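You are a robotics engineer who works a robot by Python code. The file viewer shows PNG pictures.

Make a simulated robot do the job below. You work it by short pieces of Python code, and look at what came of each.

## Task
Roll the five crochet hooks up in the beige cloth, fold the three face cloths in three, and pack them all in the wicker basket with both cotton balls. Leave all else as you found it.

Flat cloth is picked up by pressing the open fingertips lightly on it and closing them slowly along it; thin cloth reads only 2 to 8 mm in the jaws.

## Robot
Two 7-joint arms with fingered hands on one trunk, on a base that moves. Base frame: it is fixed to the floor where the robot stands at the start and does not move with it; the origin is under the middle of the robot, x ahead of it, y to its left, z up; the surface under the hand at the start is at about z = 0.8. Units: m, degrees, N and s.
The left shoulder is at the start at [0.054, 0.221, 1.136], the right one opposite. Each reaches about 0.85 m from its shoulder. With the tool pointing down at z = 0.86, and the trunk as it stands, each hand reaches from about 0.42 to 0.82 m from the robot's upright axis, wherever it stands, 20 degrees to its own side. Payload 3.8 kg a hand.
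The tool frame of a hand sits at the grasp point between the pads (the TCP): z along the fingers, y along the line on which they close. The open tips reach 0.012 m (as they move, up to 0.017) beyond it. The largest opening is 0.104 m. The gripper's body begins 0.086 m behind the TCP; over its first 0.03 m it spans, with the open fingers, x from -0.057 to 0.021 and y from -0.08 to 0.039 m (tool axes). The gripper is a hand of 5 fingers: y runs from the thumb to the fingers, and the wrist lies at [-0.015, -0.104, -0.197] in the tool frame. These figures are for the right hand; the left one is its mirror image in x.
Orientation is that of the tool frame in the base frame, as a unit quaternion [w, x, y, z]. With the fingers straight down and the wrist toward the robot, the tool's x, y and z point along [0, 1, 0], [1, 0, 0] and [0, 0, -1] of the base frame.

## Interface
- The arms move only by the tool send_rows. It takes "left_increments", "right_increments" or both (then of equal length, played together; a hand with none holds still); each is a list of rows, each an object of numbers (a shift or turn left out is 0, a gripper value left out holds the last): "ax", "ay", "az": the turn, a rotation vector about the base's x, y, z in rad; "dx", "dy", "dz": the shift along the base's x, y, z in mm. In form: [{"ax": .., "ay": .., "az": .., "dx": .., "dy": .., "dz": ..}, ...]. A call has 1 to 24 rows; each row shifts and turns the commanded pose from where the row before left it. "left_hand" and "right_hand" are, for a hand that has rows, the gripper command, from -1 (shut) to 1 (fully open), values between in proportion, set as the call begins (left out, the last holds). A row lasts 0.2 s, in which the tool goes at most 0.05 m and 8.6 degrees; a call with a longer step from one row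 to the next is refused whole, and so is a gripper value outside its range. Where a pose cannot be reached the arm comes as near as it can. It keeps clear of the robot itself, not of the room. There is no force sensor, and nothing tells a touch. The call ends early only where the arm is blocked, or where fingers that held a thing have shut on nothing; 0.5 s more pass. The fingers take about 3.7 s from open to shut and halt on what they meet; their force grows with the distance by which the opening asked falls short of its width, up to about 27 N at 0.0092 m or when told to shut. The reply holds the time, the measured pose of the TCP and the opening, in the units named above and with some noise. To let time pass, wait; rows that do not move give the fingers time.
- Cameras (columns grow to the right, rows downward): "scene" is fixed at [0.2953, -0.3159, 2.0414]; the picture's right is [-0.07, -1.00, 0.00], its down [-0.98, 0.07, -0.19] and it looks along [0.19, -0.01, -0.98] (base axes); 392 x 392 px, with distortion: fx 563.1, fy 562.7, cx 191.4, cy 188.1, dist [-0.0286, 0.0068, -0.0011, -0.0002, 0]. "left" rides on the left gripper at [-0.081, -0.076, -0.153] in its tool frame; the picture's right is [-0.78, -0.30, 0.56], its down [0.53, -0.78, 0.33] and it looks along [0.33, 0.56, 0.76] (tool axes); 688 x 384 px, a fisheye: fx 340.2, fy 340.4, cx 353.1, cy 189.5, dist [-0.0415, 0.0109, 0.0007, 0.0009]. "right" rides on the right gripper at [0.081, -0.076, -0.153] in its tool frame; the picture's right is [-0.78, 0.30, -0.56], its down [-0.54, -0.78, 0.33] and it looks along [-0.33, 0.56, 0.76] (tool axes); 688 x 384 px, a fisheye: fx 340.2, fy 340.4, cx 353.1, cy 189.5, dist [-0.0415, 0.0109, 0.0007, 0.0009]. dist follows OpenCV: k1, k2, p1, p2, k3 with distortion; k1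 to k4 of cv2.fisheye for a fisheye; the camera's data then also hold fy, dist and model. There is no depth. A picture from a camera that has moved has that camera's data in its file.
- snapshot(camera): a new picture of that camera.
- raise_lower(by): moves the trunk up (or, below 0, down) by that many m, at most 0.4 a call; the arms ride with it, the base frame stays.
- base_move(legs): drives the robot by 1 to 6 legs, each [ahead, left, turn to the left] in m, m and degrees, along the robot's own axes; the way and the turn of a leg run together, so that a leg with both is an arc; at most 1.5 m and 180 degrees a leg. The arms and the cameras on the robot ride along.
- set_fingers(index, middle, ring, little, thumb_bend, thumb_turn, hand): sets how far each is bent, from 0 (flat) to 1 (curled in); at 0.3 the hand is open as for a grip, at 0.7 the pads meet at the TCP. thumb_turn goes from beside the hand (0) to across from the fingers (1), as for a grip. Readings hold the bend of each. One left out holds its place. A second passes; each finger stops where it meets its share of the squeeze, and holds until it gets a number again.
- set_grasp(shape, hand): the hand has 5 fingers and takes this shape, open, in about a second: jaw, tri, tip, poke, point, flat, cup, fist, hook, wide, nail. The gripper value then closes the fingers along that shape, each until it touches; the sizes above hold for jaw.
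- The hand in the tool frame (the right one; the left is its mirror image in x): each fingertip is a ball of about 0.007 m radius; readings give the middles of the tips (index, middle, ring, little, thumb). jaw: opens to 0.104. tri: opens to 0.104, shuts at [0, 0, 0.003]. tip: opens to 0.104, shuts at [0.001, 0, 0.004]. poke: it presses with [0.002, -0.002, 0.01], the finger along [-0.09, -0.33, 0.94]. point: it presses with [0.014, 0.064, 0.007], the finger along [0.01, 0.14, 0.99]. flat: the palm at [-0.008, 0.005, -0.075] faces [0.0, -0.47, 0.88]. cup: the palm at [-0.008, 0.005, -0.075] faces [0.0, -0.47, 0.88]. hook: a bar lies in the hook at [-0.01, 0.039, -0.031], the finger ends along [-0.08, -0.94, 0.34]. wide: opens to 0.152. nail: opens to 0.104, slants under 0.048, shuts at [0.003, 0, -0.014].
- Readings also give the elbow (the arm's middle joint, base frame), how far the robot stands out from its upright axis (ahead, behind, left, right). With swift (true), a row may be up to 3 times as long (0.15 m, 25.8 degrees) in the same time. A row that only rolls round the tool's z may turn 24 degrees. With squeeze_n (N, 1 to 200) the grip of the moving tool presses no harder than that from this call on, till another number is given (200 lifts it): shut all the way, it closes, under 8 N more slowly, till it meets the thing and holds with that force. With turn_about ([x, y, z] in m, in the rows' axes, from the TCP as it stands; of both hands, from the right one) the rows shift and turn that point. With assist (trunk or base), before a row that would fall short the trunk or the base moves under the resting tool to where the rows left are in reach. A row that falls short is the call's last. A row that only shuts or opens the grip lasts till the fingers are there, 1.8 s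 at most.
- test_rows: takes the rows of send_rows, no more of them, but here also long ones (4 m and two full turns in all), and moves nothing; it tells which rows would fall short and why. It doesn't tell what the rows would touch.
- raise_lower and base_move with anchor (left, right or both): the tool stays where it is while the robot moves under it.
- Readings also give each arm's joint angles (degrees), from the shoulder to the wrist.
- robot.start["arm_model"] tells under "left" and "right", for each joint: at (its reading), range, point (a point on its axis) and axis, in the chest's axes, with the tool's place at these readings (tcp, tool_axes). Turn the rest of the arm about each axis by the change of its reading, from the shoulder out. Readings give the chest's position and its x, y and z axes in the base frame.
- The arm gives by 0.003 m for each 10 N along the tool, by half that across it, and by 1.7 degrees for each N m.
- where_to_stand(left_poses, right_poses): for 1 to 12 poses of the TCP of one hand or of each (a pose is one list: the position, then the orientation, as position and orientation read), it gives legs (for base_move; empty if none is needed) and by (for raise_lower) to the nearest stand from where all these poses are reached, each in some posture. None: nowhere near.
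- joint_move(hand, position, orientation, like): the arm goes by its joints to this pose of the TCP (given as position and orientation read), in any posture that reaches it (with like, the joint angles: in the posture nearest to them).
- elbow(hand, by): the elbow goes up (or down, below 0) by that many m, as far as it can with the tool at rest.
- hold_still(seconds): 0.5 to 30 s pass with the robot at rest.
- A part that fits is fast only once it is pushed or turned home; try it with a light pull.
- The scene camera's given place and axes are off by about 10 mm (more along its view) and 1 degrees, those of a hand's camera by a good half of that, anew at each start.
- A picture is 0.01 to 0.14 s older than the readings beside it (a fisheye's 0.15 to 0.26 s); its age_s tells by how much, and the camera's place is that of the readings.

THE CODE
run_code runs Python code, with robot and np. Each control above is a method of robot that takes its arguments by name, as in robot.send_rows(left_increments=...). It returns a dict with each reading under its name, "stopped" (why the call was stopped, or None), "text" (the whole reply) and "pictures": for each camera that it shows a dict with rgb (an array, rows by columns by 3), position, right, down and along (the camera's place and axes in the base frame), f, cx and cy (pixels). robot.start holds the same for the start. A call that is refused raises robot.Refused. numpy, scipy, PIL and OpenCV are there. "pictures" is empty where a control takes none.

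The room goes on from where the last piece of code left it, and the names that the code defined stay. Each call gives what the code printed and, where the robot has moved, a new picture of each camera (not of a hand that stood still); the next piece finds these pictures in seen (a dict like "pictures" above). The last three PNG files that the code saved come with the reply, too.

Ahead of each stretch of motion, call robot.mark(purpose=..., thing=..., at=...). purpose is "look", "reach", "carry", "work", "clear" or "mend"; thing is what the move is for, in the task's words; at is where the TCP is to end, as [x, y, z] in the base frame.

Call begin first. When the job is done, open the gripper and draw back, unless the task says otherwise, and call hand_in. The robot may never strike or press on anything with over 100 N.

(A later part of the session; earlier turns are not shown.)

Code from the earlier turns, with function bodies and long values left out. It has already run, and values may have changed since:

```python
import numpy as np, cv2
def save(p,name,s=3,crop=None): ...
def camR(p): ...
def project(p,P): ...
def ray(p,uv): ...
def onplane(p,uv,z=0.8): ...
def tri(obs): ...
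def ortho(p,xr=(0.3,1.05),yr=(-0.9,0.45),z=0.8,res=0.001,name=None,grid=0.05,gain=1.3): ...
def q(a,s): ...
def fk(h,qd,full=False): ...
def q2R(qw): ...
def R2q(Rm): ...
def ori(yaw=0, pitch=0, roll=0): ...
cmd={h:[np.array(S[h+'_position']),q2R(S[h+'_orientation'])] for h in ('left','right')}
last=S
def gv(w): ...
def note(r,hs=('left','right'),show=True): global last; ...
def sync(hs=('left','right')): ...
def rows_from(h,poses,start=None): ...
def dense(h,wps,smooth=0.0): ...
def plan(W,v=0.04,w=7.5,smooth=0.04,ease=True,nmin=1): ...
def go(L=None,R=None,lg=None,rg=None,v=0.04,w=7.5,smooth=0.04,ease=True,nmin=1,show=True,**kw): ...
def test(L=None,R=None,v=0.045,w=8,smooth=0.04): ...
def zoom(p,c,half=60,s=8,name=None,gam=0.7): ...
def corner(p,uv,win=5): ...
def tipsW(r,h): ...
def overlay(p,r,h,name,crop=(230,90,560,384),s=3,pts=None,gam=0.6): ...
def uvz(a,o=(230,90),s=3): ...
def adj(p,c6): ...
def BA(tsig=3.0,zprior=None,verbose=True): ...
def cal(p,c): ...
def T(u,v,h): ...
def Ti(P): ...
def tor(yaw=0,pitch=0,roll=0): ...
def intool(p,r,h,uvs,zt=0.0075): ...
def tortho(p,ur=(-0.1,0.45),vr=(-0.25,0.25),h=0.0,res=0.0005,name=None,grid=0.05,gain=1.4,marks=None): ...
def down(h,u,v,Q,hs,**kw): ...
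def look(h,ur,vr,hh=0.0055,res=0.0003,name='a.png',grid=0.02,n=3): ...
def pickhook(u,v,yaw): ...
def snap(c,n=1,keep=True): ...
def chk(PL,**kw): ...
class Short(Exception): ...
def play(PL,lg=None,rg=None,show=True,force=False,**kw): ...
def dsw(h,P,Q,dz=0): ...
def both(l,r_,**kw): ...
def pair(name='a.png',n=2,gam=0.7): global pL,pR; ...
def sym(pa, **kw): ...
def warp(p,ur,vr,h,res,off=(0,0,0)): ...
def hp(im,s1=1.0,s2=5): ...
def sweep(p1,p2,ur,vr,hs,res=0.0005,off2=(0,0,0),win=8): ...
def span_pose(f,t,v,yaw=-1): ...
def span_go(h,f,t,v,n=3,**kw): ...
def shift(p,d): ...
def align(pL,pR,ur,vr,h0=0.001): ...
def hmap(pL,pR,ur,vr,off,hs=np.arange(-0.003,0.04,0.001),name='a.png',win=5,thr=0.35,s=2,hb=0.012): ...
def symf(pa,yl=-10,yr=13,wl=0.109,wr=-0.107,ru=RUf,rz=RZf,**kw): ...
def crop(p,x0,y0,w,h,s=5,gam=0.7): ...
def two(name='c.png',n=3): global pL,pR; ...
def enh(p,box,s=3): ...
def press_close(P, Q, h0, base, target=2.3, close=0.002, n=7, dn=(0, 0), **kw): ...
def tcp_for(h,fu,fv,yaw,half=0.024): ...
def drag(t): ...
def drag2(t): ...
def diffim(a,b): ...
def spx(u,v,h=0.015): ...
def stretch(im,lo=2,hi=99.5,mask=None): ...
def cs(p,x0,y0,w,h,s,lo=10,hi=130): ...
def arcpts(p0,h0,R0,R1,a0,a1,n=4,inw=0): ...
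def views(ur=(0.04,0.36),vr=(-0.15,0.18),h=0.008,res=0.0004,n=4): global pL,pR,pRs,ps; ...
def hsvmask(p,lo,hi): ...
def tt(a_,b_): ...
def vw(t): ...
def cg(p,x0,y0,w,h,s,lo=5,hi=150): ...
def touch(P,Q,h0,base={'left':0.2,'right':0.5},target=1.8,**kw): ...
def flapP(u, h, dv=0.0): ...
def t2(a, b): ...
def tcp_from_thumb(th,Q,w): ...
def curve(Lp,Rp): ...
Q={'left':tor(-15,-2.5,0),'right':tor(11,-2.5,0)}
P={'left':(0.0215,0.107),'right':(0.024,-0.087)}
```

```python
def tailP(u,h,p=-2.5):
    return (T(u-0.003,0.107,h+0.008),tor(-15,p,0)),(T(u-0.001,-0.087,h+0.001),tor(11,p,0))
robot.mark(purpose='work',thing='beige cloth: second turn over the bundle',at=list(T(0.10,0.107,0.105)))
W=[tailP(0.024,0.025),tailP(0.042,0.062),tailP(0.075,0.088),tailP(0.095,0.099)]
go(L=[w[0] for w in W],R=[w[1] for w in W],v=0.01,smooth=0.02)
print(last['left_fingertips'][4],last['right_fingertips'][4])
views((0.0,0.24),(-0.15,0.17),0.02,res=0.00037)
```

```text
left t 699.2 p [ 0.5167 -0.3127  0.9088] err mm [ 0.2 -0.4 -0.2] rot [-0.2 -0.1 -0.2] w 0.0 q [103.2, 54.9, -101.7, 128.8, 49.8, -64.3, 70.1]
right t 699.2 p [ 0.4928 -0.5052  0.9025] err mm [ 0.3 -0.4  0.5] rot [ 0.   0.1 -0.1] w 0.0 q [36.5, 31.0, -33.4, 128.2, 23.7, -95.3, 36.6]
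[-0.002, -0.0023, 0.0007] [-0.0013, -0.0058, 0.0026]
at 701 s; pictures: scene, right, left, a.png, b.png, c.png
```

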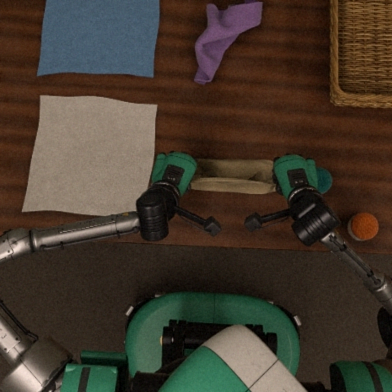

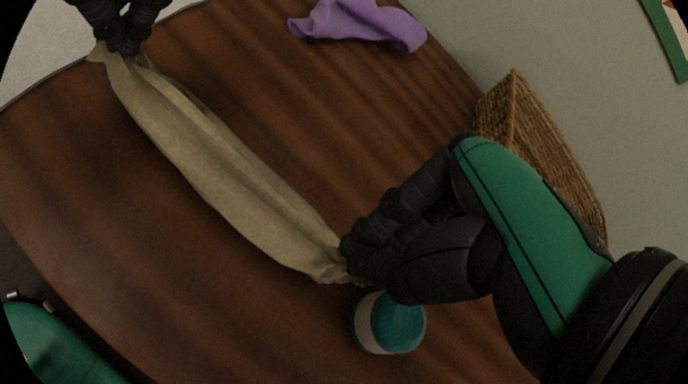

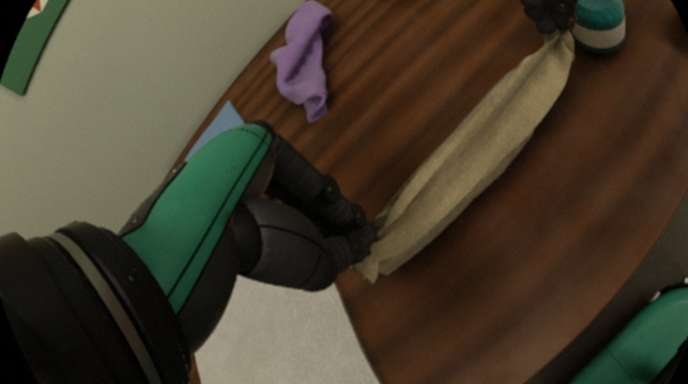

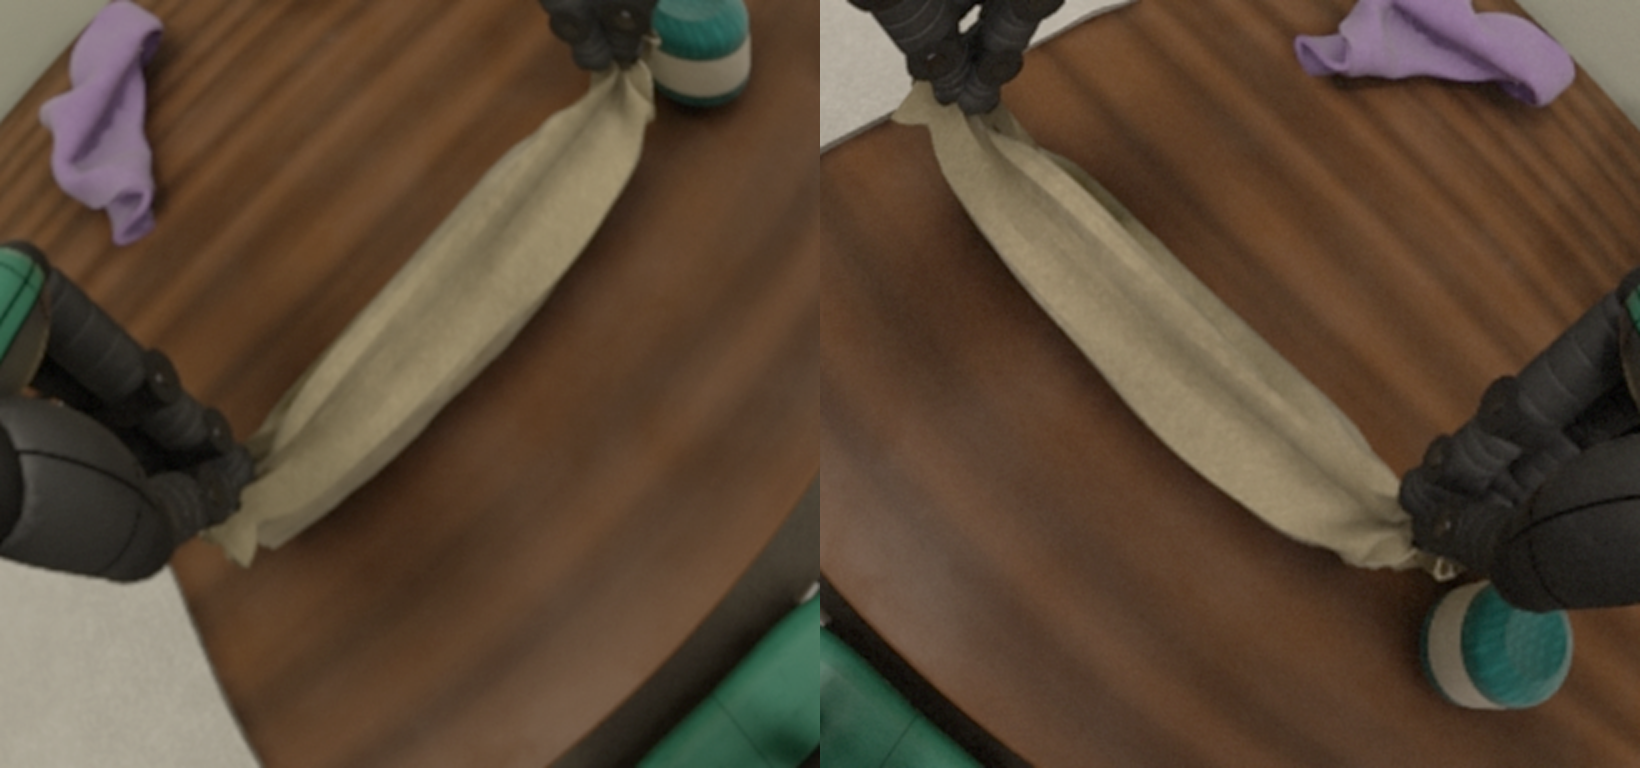

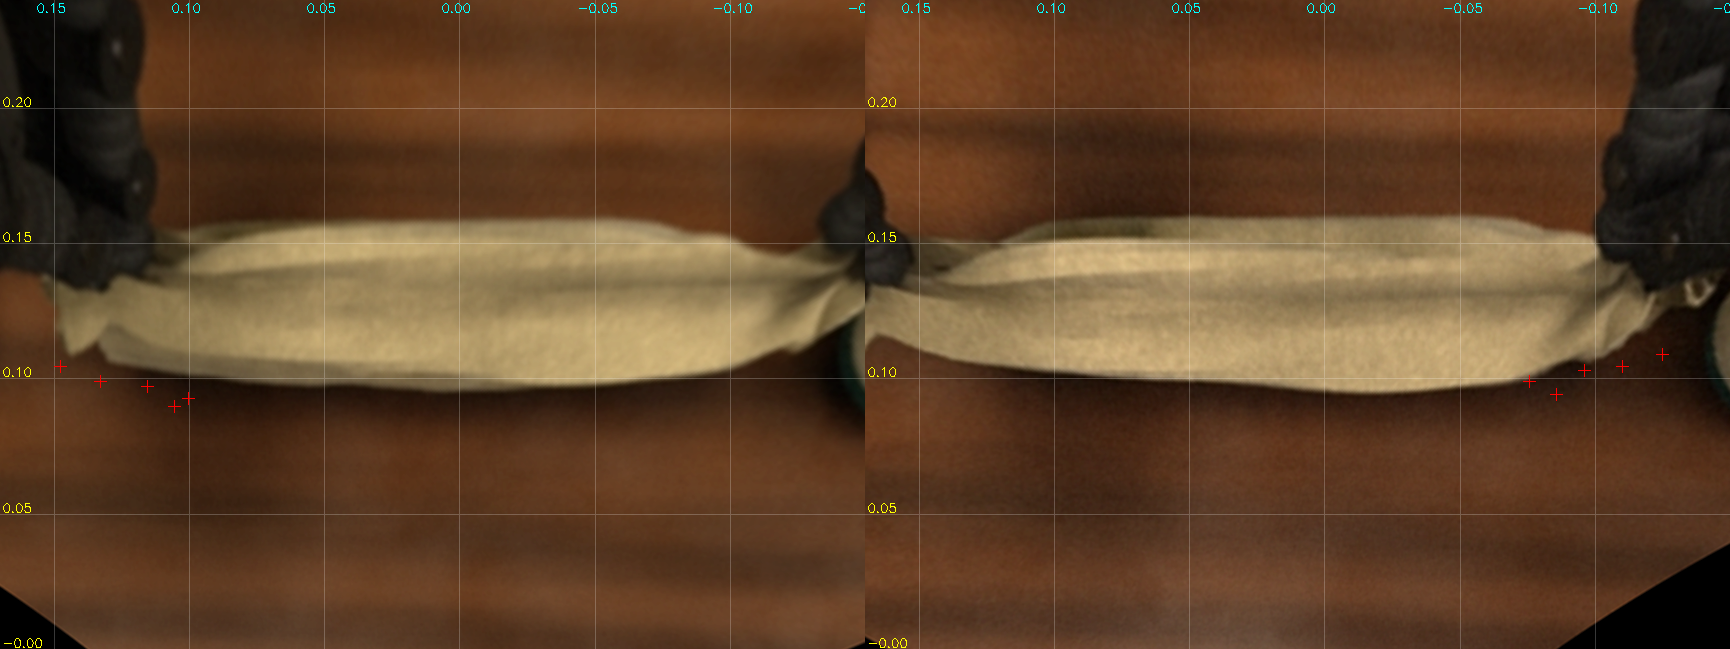

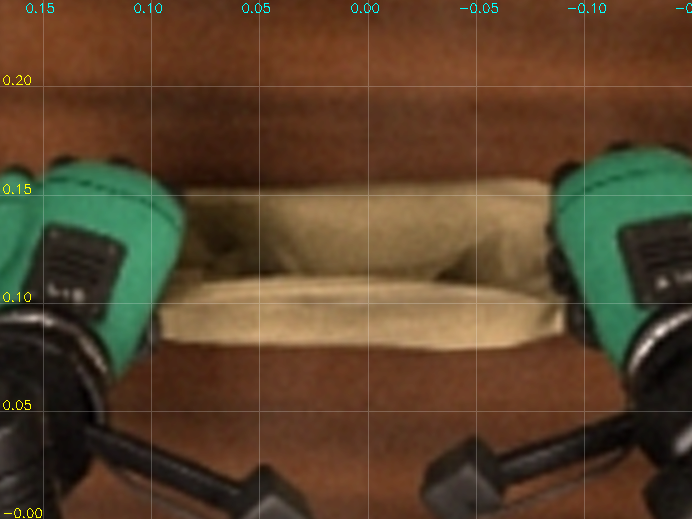

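```python
W=[tailP(0.110,0.113,0),tailP(0.150,0.106,6),tailP(0.183,0.072,12),tailP(0.190,0.045,15)]
go(L=[w[0] for w in W],R=[w[1] for w in W],v=0.008,smooth=0.02)
print(last['left_fingertips'][4],last['right_fingertips'][4])
views((0.05,0.26),(-0.15,0.17),0.025,res=0.00037)
```

```text
left t 706.8 p [ 0.6104 -0.3249  0.8548] err mm [-0.3  0.1 -0.2] rot [-0.   0.1 -0.1] w 0.0 q [99.5, 35.6, -101.6, 90.0, 75.2, -62.4, 44.6]
right t 706.8 p [ 0.5867 -0.518   0.8479] err mm [ 0.1 -0.5 -0.1] rot [-0.1 -0.  -0.2] w 0.0 q [52.5, 18.4, -36.6, 89.3, 31.0, -94.6, 24.5]
[-0.002, -0.0023, 0.0007] [-0.0015, -0.0042, 0.0026]
at 707 s; pictures: scene, right, left, a.png, b.png, c.png
```

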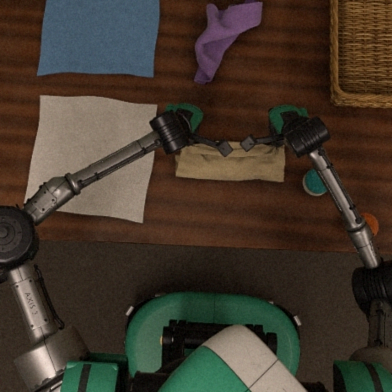

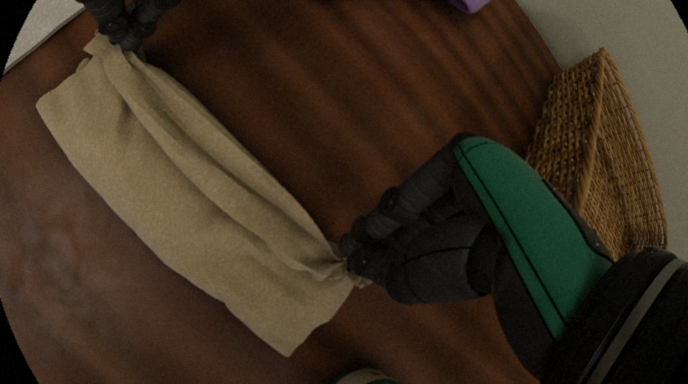

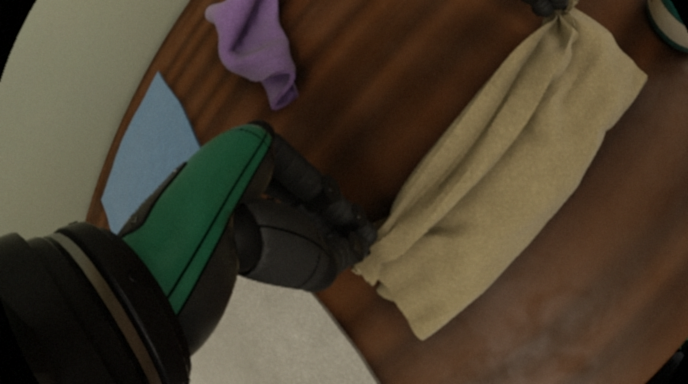

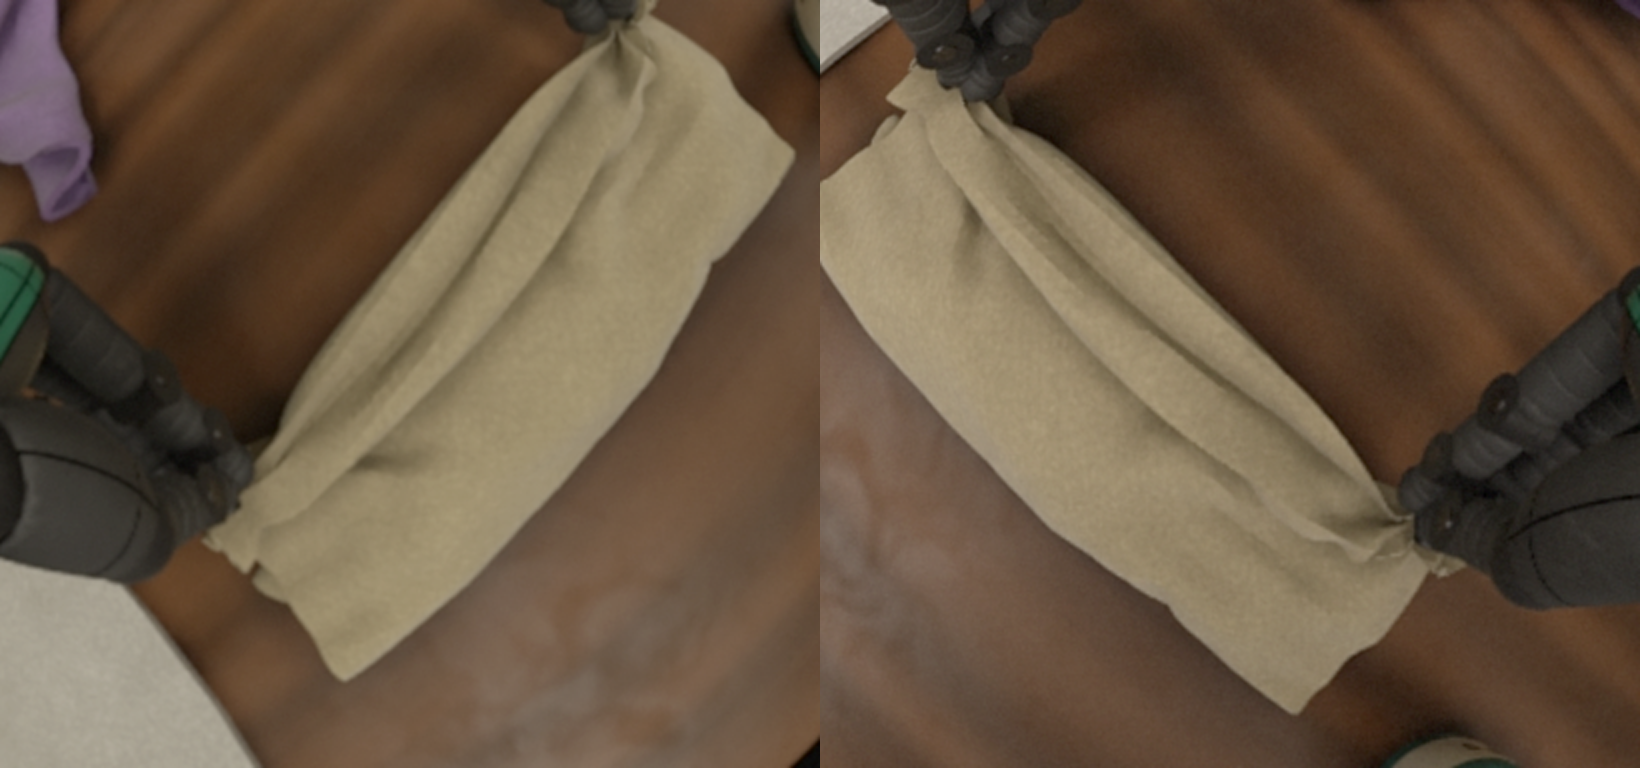

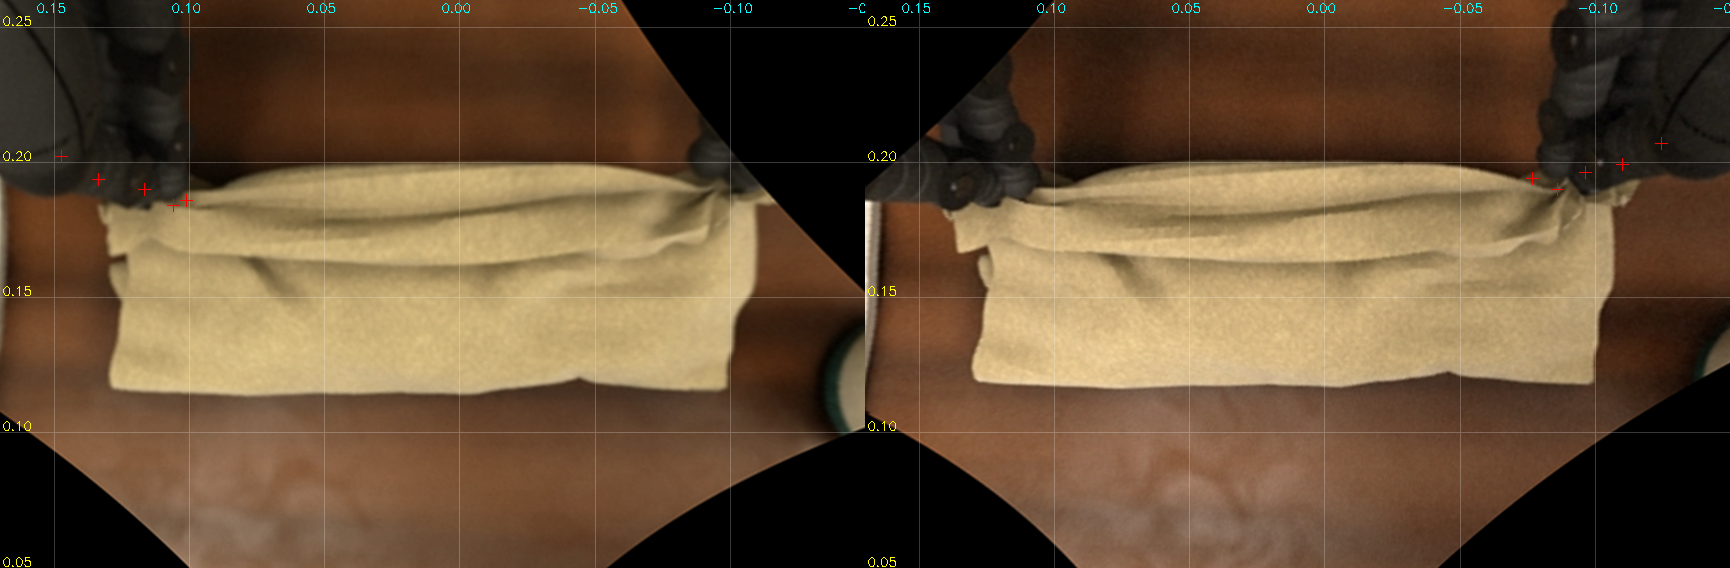

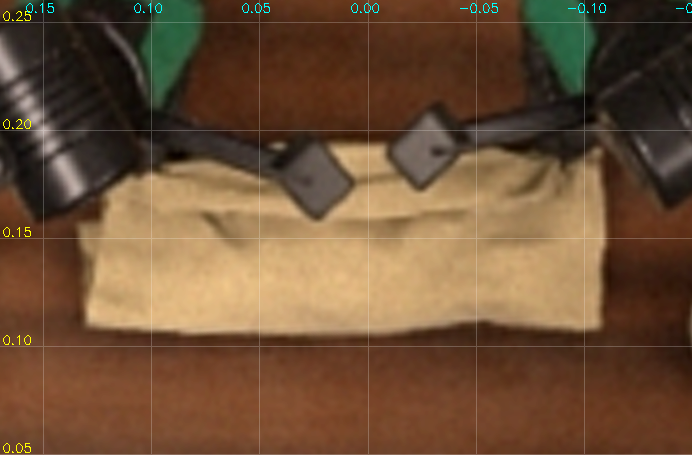

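```python
def tailP2(u,h,pl,pr,yl=-22,yr=24):
    return (T(u-0.003,0.107,h+0.008),tor(yl,pl,0)),(T(u-0.001,-0.087,h+0.001),tor(yr,pr,0))
for pp in (45,40,35):
    W=[tailP2(0.198,0.036,pp,pp)]
    PLn=plan({'left':[w[0] for w in W],'right':[w[1] for w in W]},0.008,5)
    print(pp,chk(PLn))
```

```text
45 True
40 True
35 True
at 707 s; pictures: scene
```

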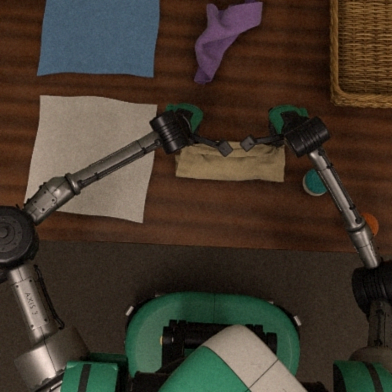

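```python
def camsep(PL):
    cl=np.array([p+q@np.array([-0.081,-0.076,-0.153]) for p,q in PL['left']]); cr=np.array([p+q@np.array([0.081,-0.076,-0.153]) for p,q in PL['right']])
    return np.round(np.linalg.norm(cl-cr,axis=1),3)
Lw=[(T(0.192,0.107,0.052),tor(-12,26,-12)),(T(0.196,0.107,0.046),tor(-6,46,-14))]
Rw=[(T(0.194,-0.087,0.045),tor(9,26,12)),(T(0.198,-0.087,0.039),tor(4,46,14))]
PLn=plan({'left':Lw,'right':Rw},0.008,5,0.0); print(camsep(PLn))
if camsep(PLn).min()>0.05 and chk(PLn):
    play(PLn)
    print(last['left_fingertips'][4],last['right_fingertips'][4])
    views((0.05,0.26),(-0.15,0.17),0.025,res=0.00037)
```

```text
[0.059 0.071 0.084 0.099 0.098 0.098 0.098 0.099 0.1  ]
left t 709.1 p [ 0.6198 -0.3264  0.8478] err mm [ 0.2 -0.2 -0.2] rot [-0.2 -0.   0.1] w 0.0 q [91.9, 16.2, -93.9, 43.2, 103.4, -84.8, 29.2]
right t 709.1 p [ 0.5963 -0.519   0.8407] err mm [ 0.7 -0.3 -0.3] rot [ 0.1 -0.   0.1] w 0.0 q [73.0, 8.0, -40.1, 41.6, 52.2, -101.2, 25.7]
[-0.0001, -0.0013, 0.0019] [-0.0011, -0.003, 0.0035]
at 711 s; pictures: scene, right, left, a.png, b.png, c.png
```

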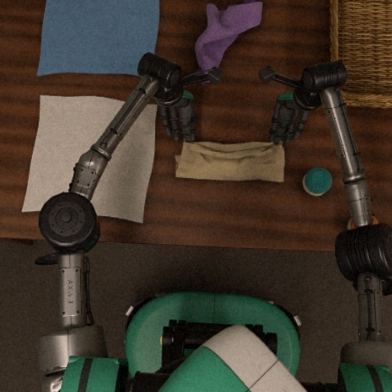

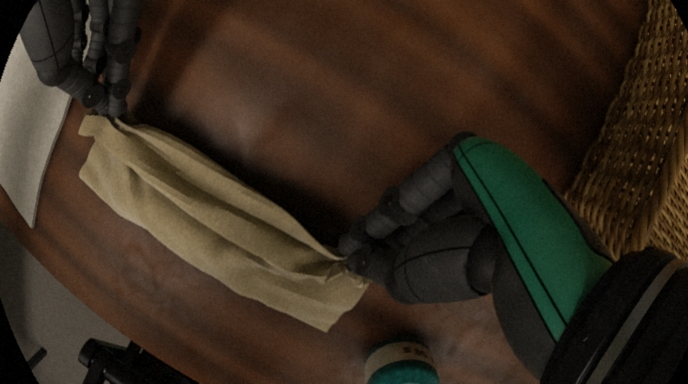

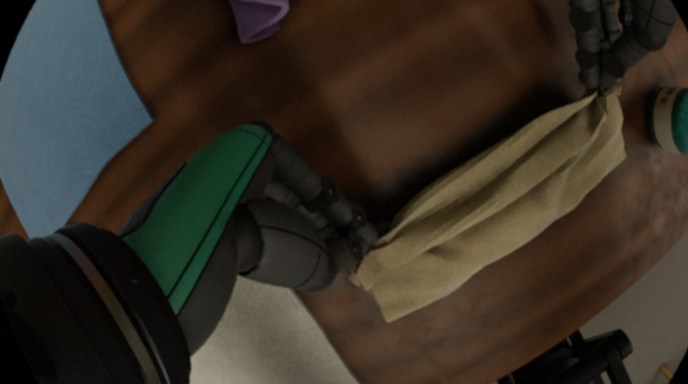

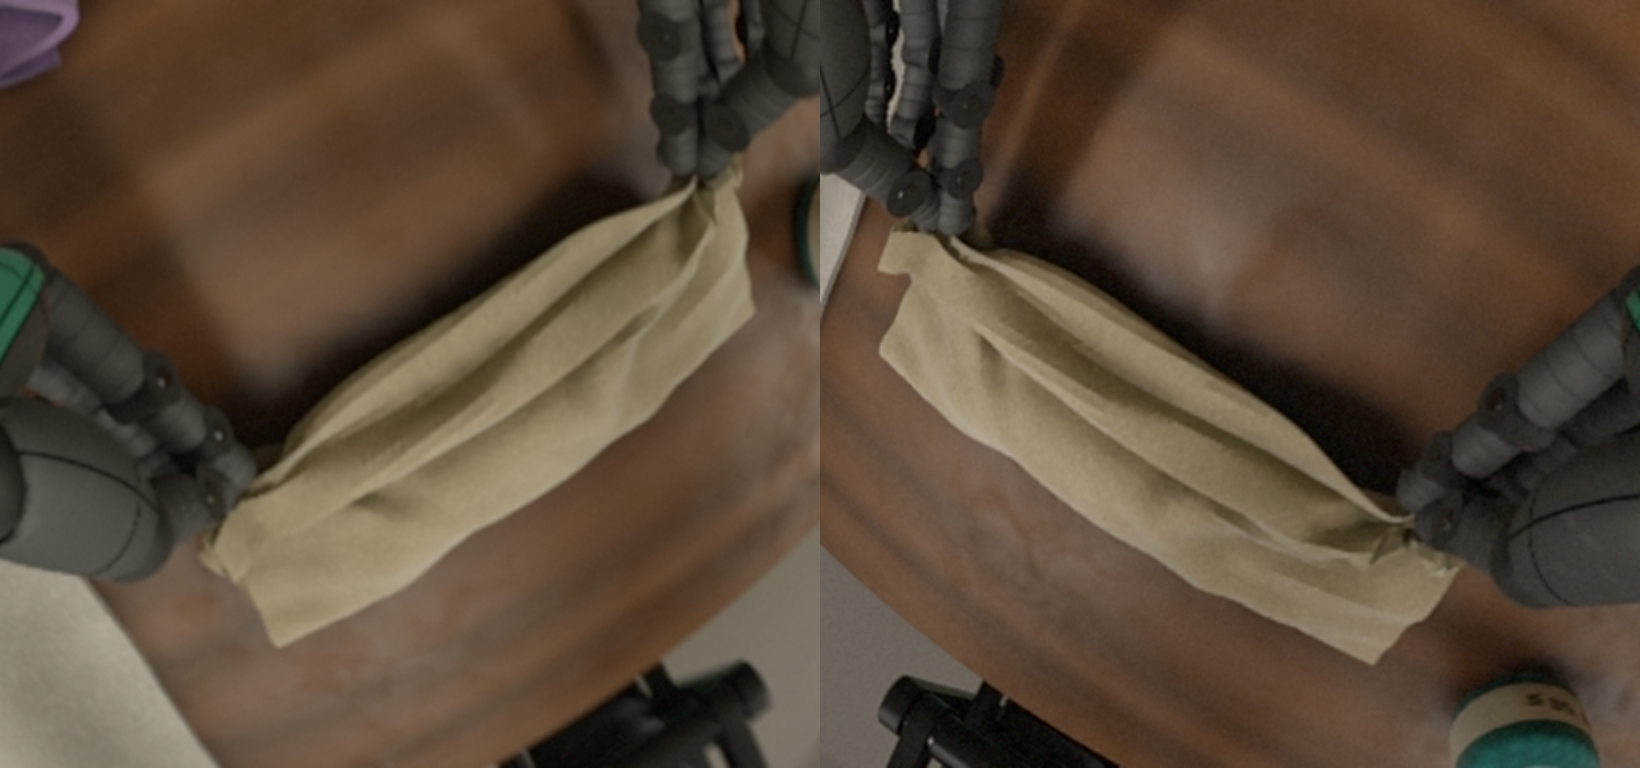

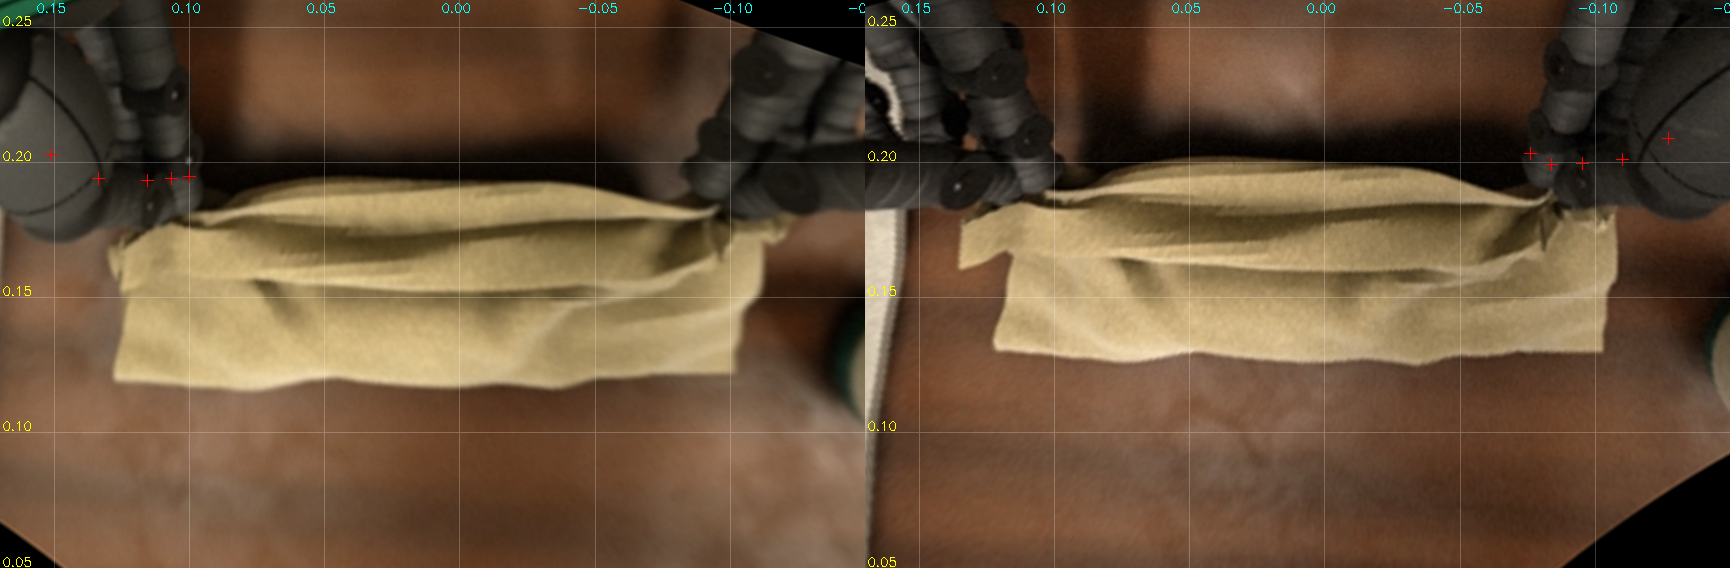

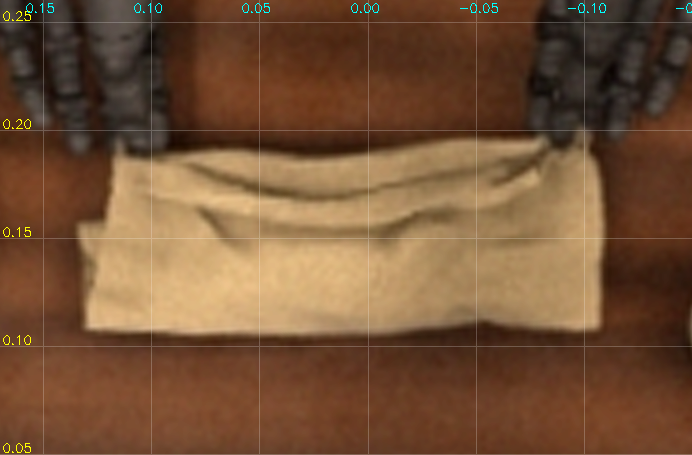

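```python
QLx,QRx=cmd['left'][1].copy(),cmd['right'][1].copy()
go(L=[(T(0.209,0.109,0.040),QLx)],R=[(T(0.209,-0.088,0.033),QRx)],v=0.006)
ps=cal(snap('scene',4),'scene'); tortho(ps,(0.05,0.26),(-0.15,0.17),0.02,0.0004,'d.png',0.05,gain=1.6)
robot.mark(purpose='clear',thing='beige cloth, outer edge',at=list(T(0.235,0.11,0.06)))
try:
    play({'left':[(T(0.209,0.109,0.040+0.002*i),QLx) for i in range(5)],'right':[(T(0.209,-0.088,0.033+0.002*i),QRx) for i in range(5)]},lg=gv(0.02),rg=gv(0.02),show=False)
    go(L=[(T(0.228,0.112,0.056),QLx)],R=[(T(0.228,-0.09,0.049),QRx)],v=0.01)
except Short: pass
views((0.05,0.26),(-0.15,0.17),0.015,res=0.00037)
```

```text
left t 715.6 p [ 0.6333 -0.3258  0.8418] err mm [ 0.6  0.2 -0.2] rot [-0.1 -0.1  0.1] w 0.0 q [91.0, 11.1, -93.5, 32.8, 103.2, -85.7, 24.0]
right t 715.6 p [ 0.6066 -0.5211  0.835 ] err mm [ 0.3  0.1 -0. ] rot [-0.1 -0.1 -0.3] w 0.0 q [76.0, 5.3, -40.5, 33.1, 51.4, -98.2, 22.6]
left t 718.8 p [ 0.6465 -0.3253  0.8568] err mm [-5.5  0.3 -1.2] rot [-0.1 -0.1  0.1] w 0.0213 q [91.7, -0.7, -92.6, 10.0, 103.2, -89.9, 13.5]
right t 718.8 p [ 0.6196 -0.5254  0.8497] err mm [-5.3  0.3 -1.3] rot [-0.2  0.  -0.1] w 0.0205 q [86.7, -2.3, -40.5, 10.2, 50.9, -93.1, 14.2]
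at 719 s; pictures: scene, right, left, a.png, b.png, c.png
```

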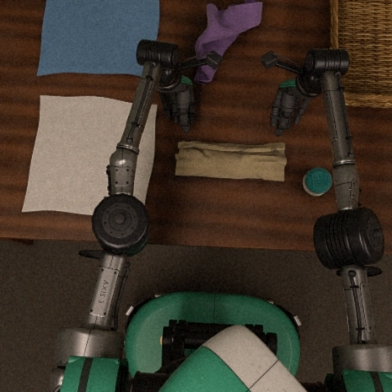

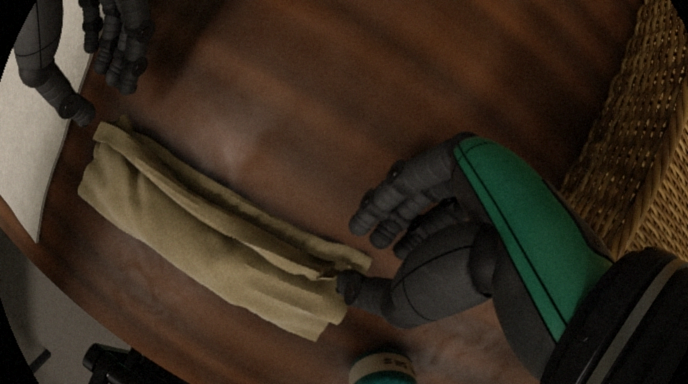

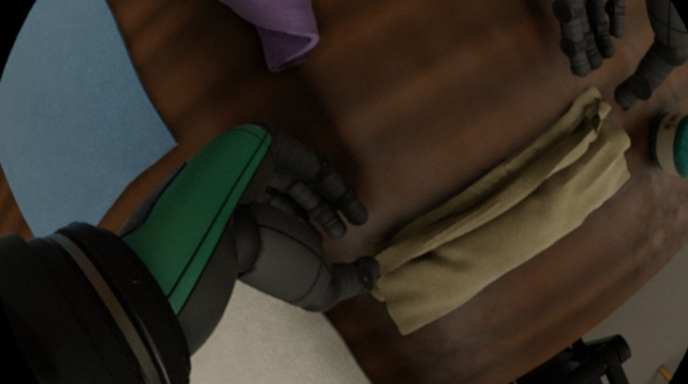

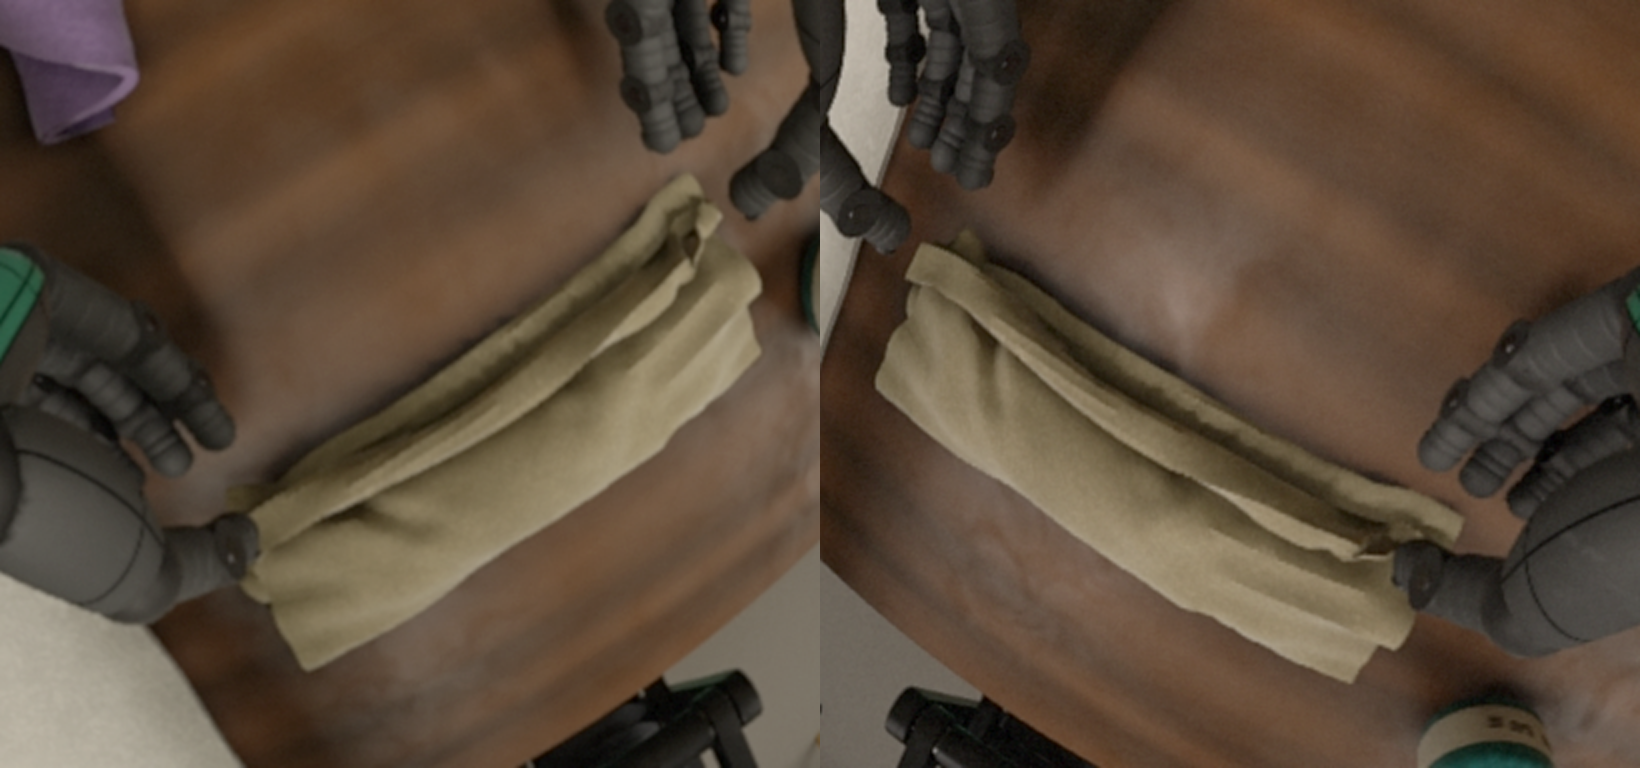

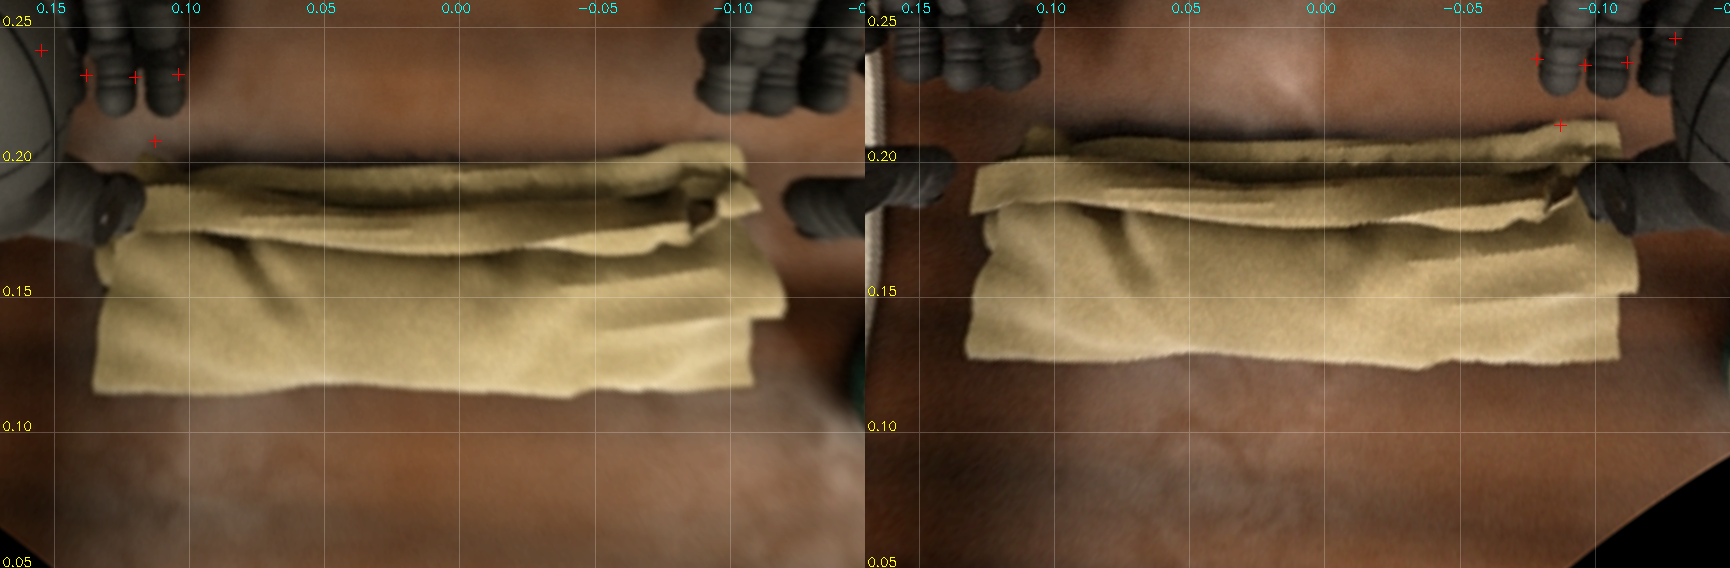

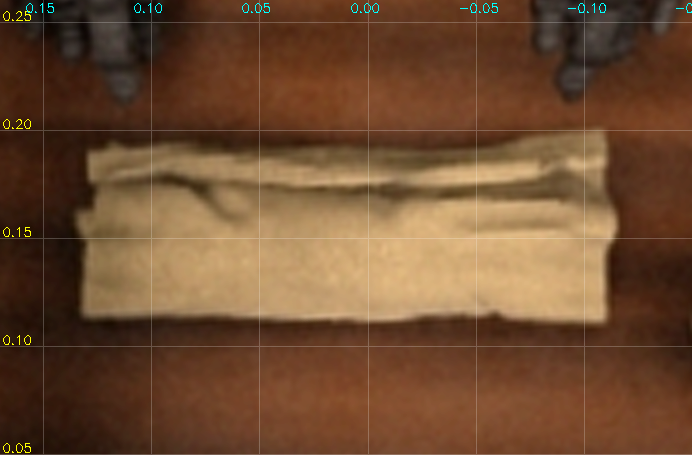

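```python
print({k:v for k,v in last.items() if 'stand' in k or 'chest' in k or 'ahead' in k})
for vc in (-0.30,-0.36):
  for yl in (-15,-40):
    W={'left':[(T(0.14,0.12,0.06),tor(-15,-2,0)),(T(0.2,vc+0.11,0.16),tor(yl,-2,0)),(T(0.22,vc+0.11,0.02),tor(yl,-2,0))],
       'right':[(T(0.14,-0.09,0.06),tor(12,-2,0)),(T(0.2,vc-0.10,0.16),tor(12+(yl+15),-2,0)),(T(0.22,vc-0.10,0.02),tor(12+(yl+15),-2,0))]}
    print(vc,yl,chk(plan(W,0.05,8,0.0,False,1)))
ps=cal(snap('scene',6),'scene'); tortho(ps,(-0.08,0.72),(-0.62,0.8),0.0,0.001,'c.png',0.1,gain=1.6)
```

```text
{'stands out': [0.72, 0.36, 0.35, 0.33], 'chest position': [0.0521, -0.3449, 1.1449], 'chest axes': [[0.9794, -0.1356, -0.1496], [0.1372, 0.9905, 0.0], [0.1482, -0.0205, 0.9888]]}
-0.3 -15 True
-0.3 -40 True
TEST: left hand would fall short: row 15, 16, 17, 18 (row 15: joint 2 at its end (1 is at the shoulder); short by 0.006 m and 0.0 degrees; the last pose is in reach with the trunk moved by -0.15 m; with assist the robot looks for a place from which the rows are in reach)
left fingertips at the last pose, as now bent (base frame): [[0.604, -0.695, 0.818], [0.611, -0.679, 0.818], [0.617, -0.663, 0.822], [0.624, -0.65, 0.834], [0.574, -0.676, 0.817]]
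right fingertips at the last pose, as now bent (base frame): [[0.579, -0.884, 0.817], [0.58, -0.901, 0.817], [0.581, -0.918, 0.821], [0.585, -0.933, 0.833], [0.545, -0.892, 0.817]]
-0.36 -15 False
TEST: left hand would fall short: row 18 (row 18: joint 2 at its end (1 is at the shoulder); short by 0.04 m and 0.0 degrees; the last pose is in reach with the trunk moved by -0.15 m; with assist the robot looks for a place from which the rows are in reach)
left fingertips at the last pose, as now bent (base frame): [[0.598, -0.699, 0.818], [0.61, -0.688, 0.818], [0.623, -0.676, 0.822], [0.635, -0.668, 0.834], [0.578, -0.669, 0.817]]
right fingertips at the last pose, as now bent (base frame): [[0.58, -0.892, 0.817], [0.574, -0.908, 0.817], [0.568, -0.923, 0.821], [0.565, -0.938, 0.833], [0.546, -0.885, 0.817]]
-0.36 -40 False
at 719 s; pictures: scene, c.png
```

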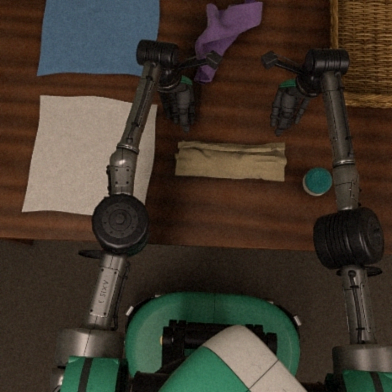

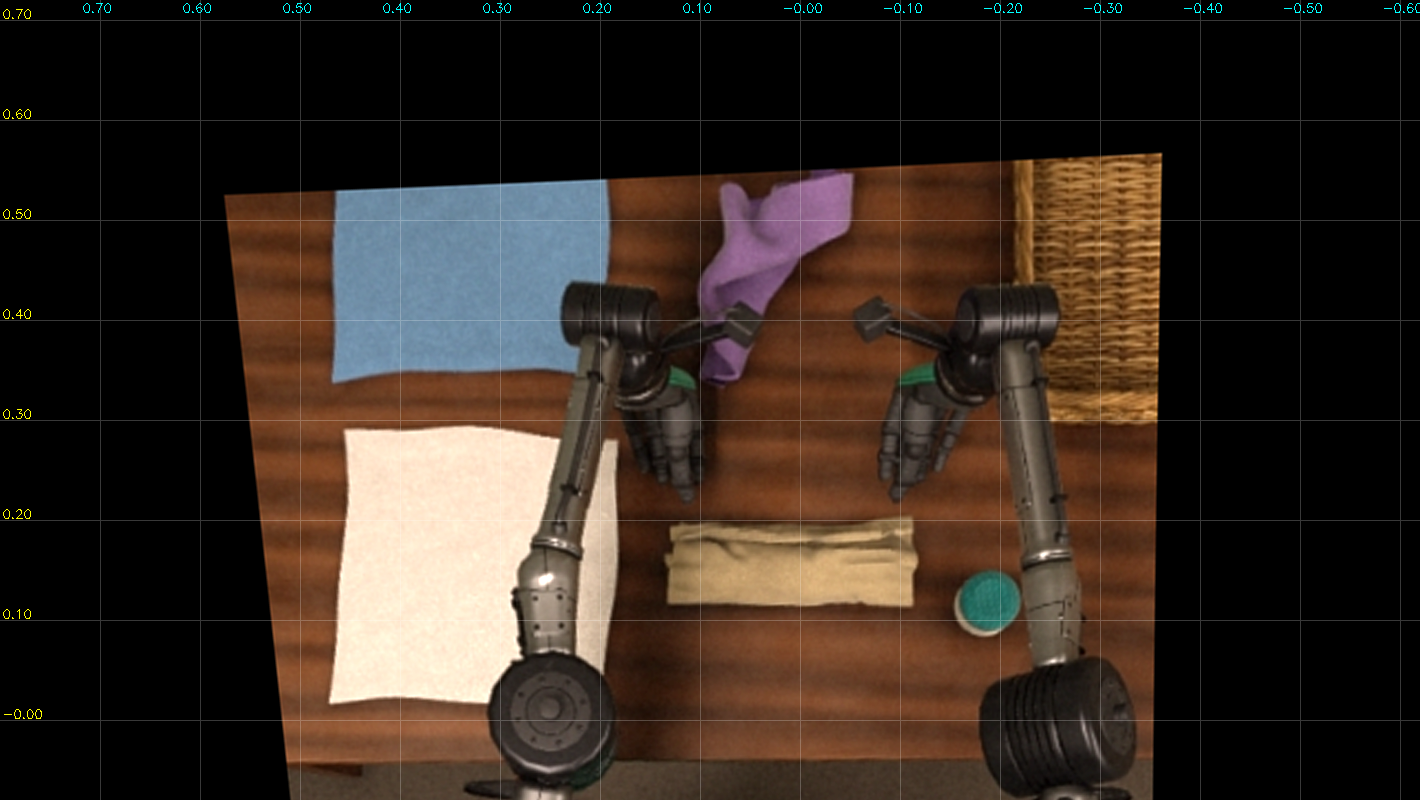

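```python
Q={'left':tor(-6,-2.5,-2),'right':tor(8,-2.5,2)}
P={'left':(0.139,0.123),'right':(0.133,-0.096)}
robot.mark(purpose='reach',thing='ends of the rolled beige cloth',at=list(T(*P['left'],0.014)))
PLn=plan({'left':[(T(0.205,0.118,0.075),tor(-6,30,-12)),(T(0.16,0.123,0.066),tor(-6,8,-6)),(T(*P['left'],0.048),Q['left'])],
          'right':[(T(0.202,-0.093,0.068),tor(6,30,12)),(T(0.155,-0.096,0.059),tor(8,8,6)),(T(*P['right'],0.041),Q['right'])]},0.025,7,0.02)
print(camsep(PLn)); play(PLn,lg=gv(0.030),rg=gv(0.032))
views((0.05,0.26),(-0.15,0.17),0.012,res=0.00037)
```

```text
[0.108 0.11  0.113 0.11  0.107 0.105 0.101 0.093 0.09 ]
left t 721.1 p [ 0.5601 -0.3022  0.849 ] err mm [-5.1  0.5 -1. ] rot [-0.2 -0.2  0. ] w 0.0305 q [100.0, 50.6, -108.5, 118.8, 41.7, -59.5, 80.6]
right t 721.1 p [ 0.5251 -0.5189  0.8418] err mm [-4.8  0.1 -1.2] rot [-0.2 -0.1 -0.3] w 0.0311 q [41.3, 40.2, -45.2, 119.0, 25.9, -79.2, 46.7]
at 721 s; pictures: scene, right, left, a.png, b.png, c.png
```

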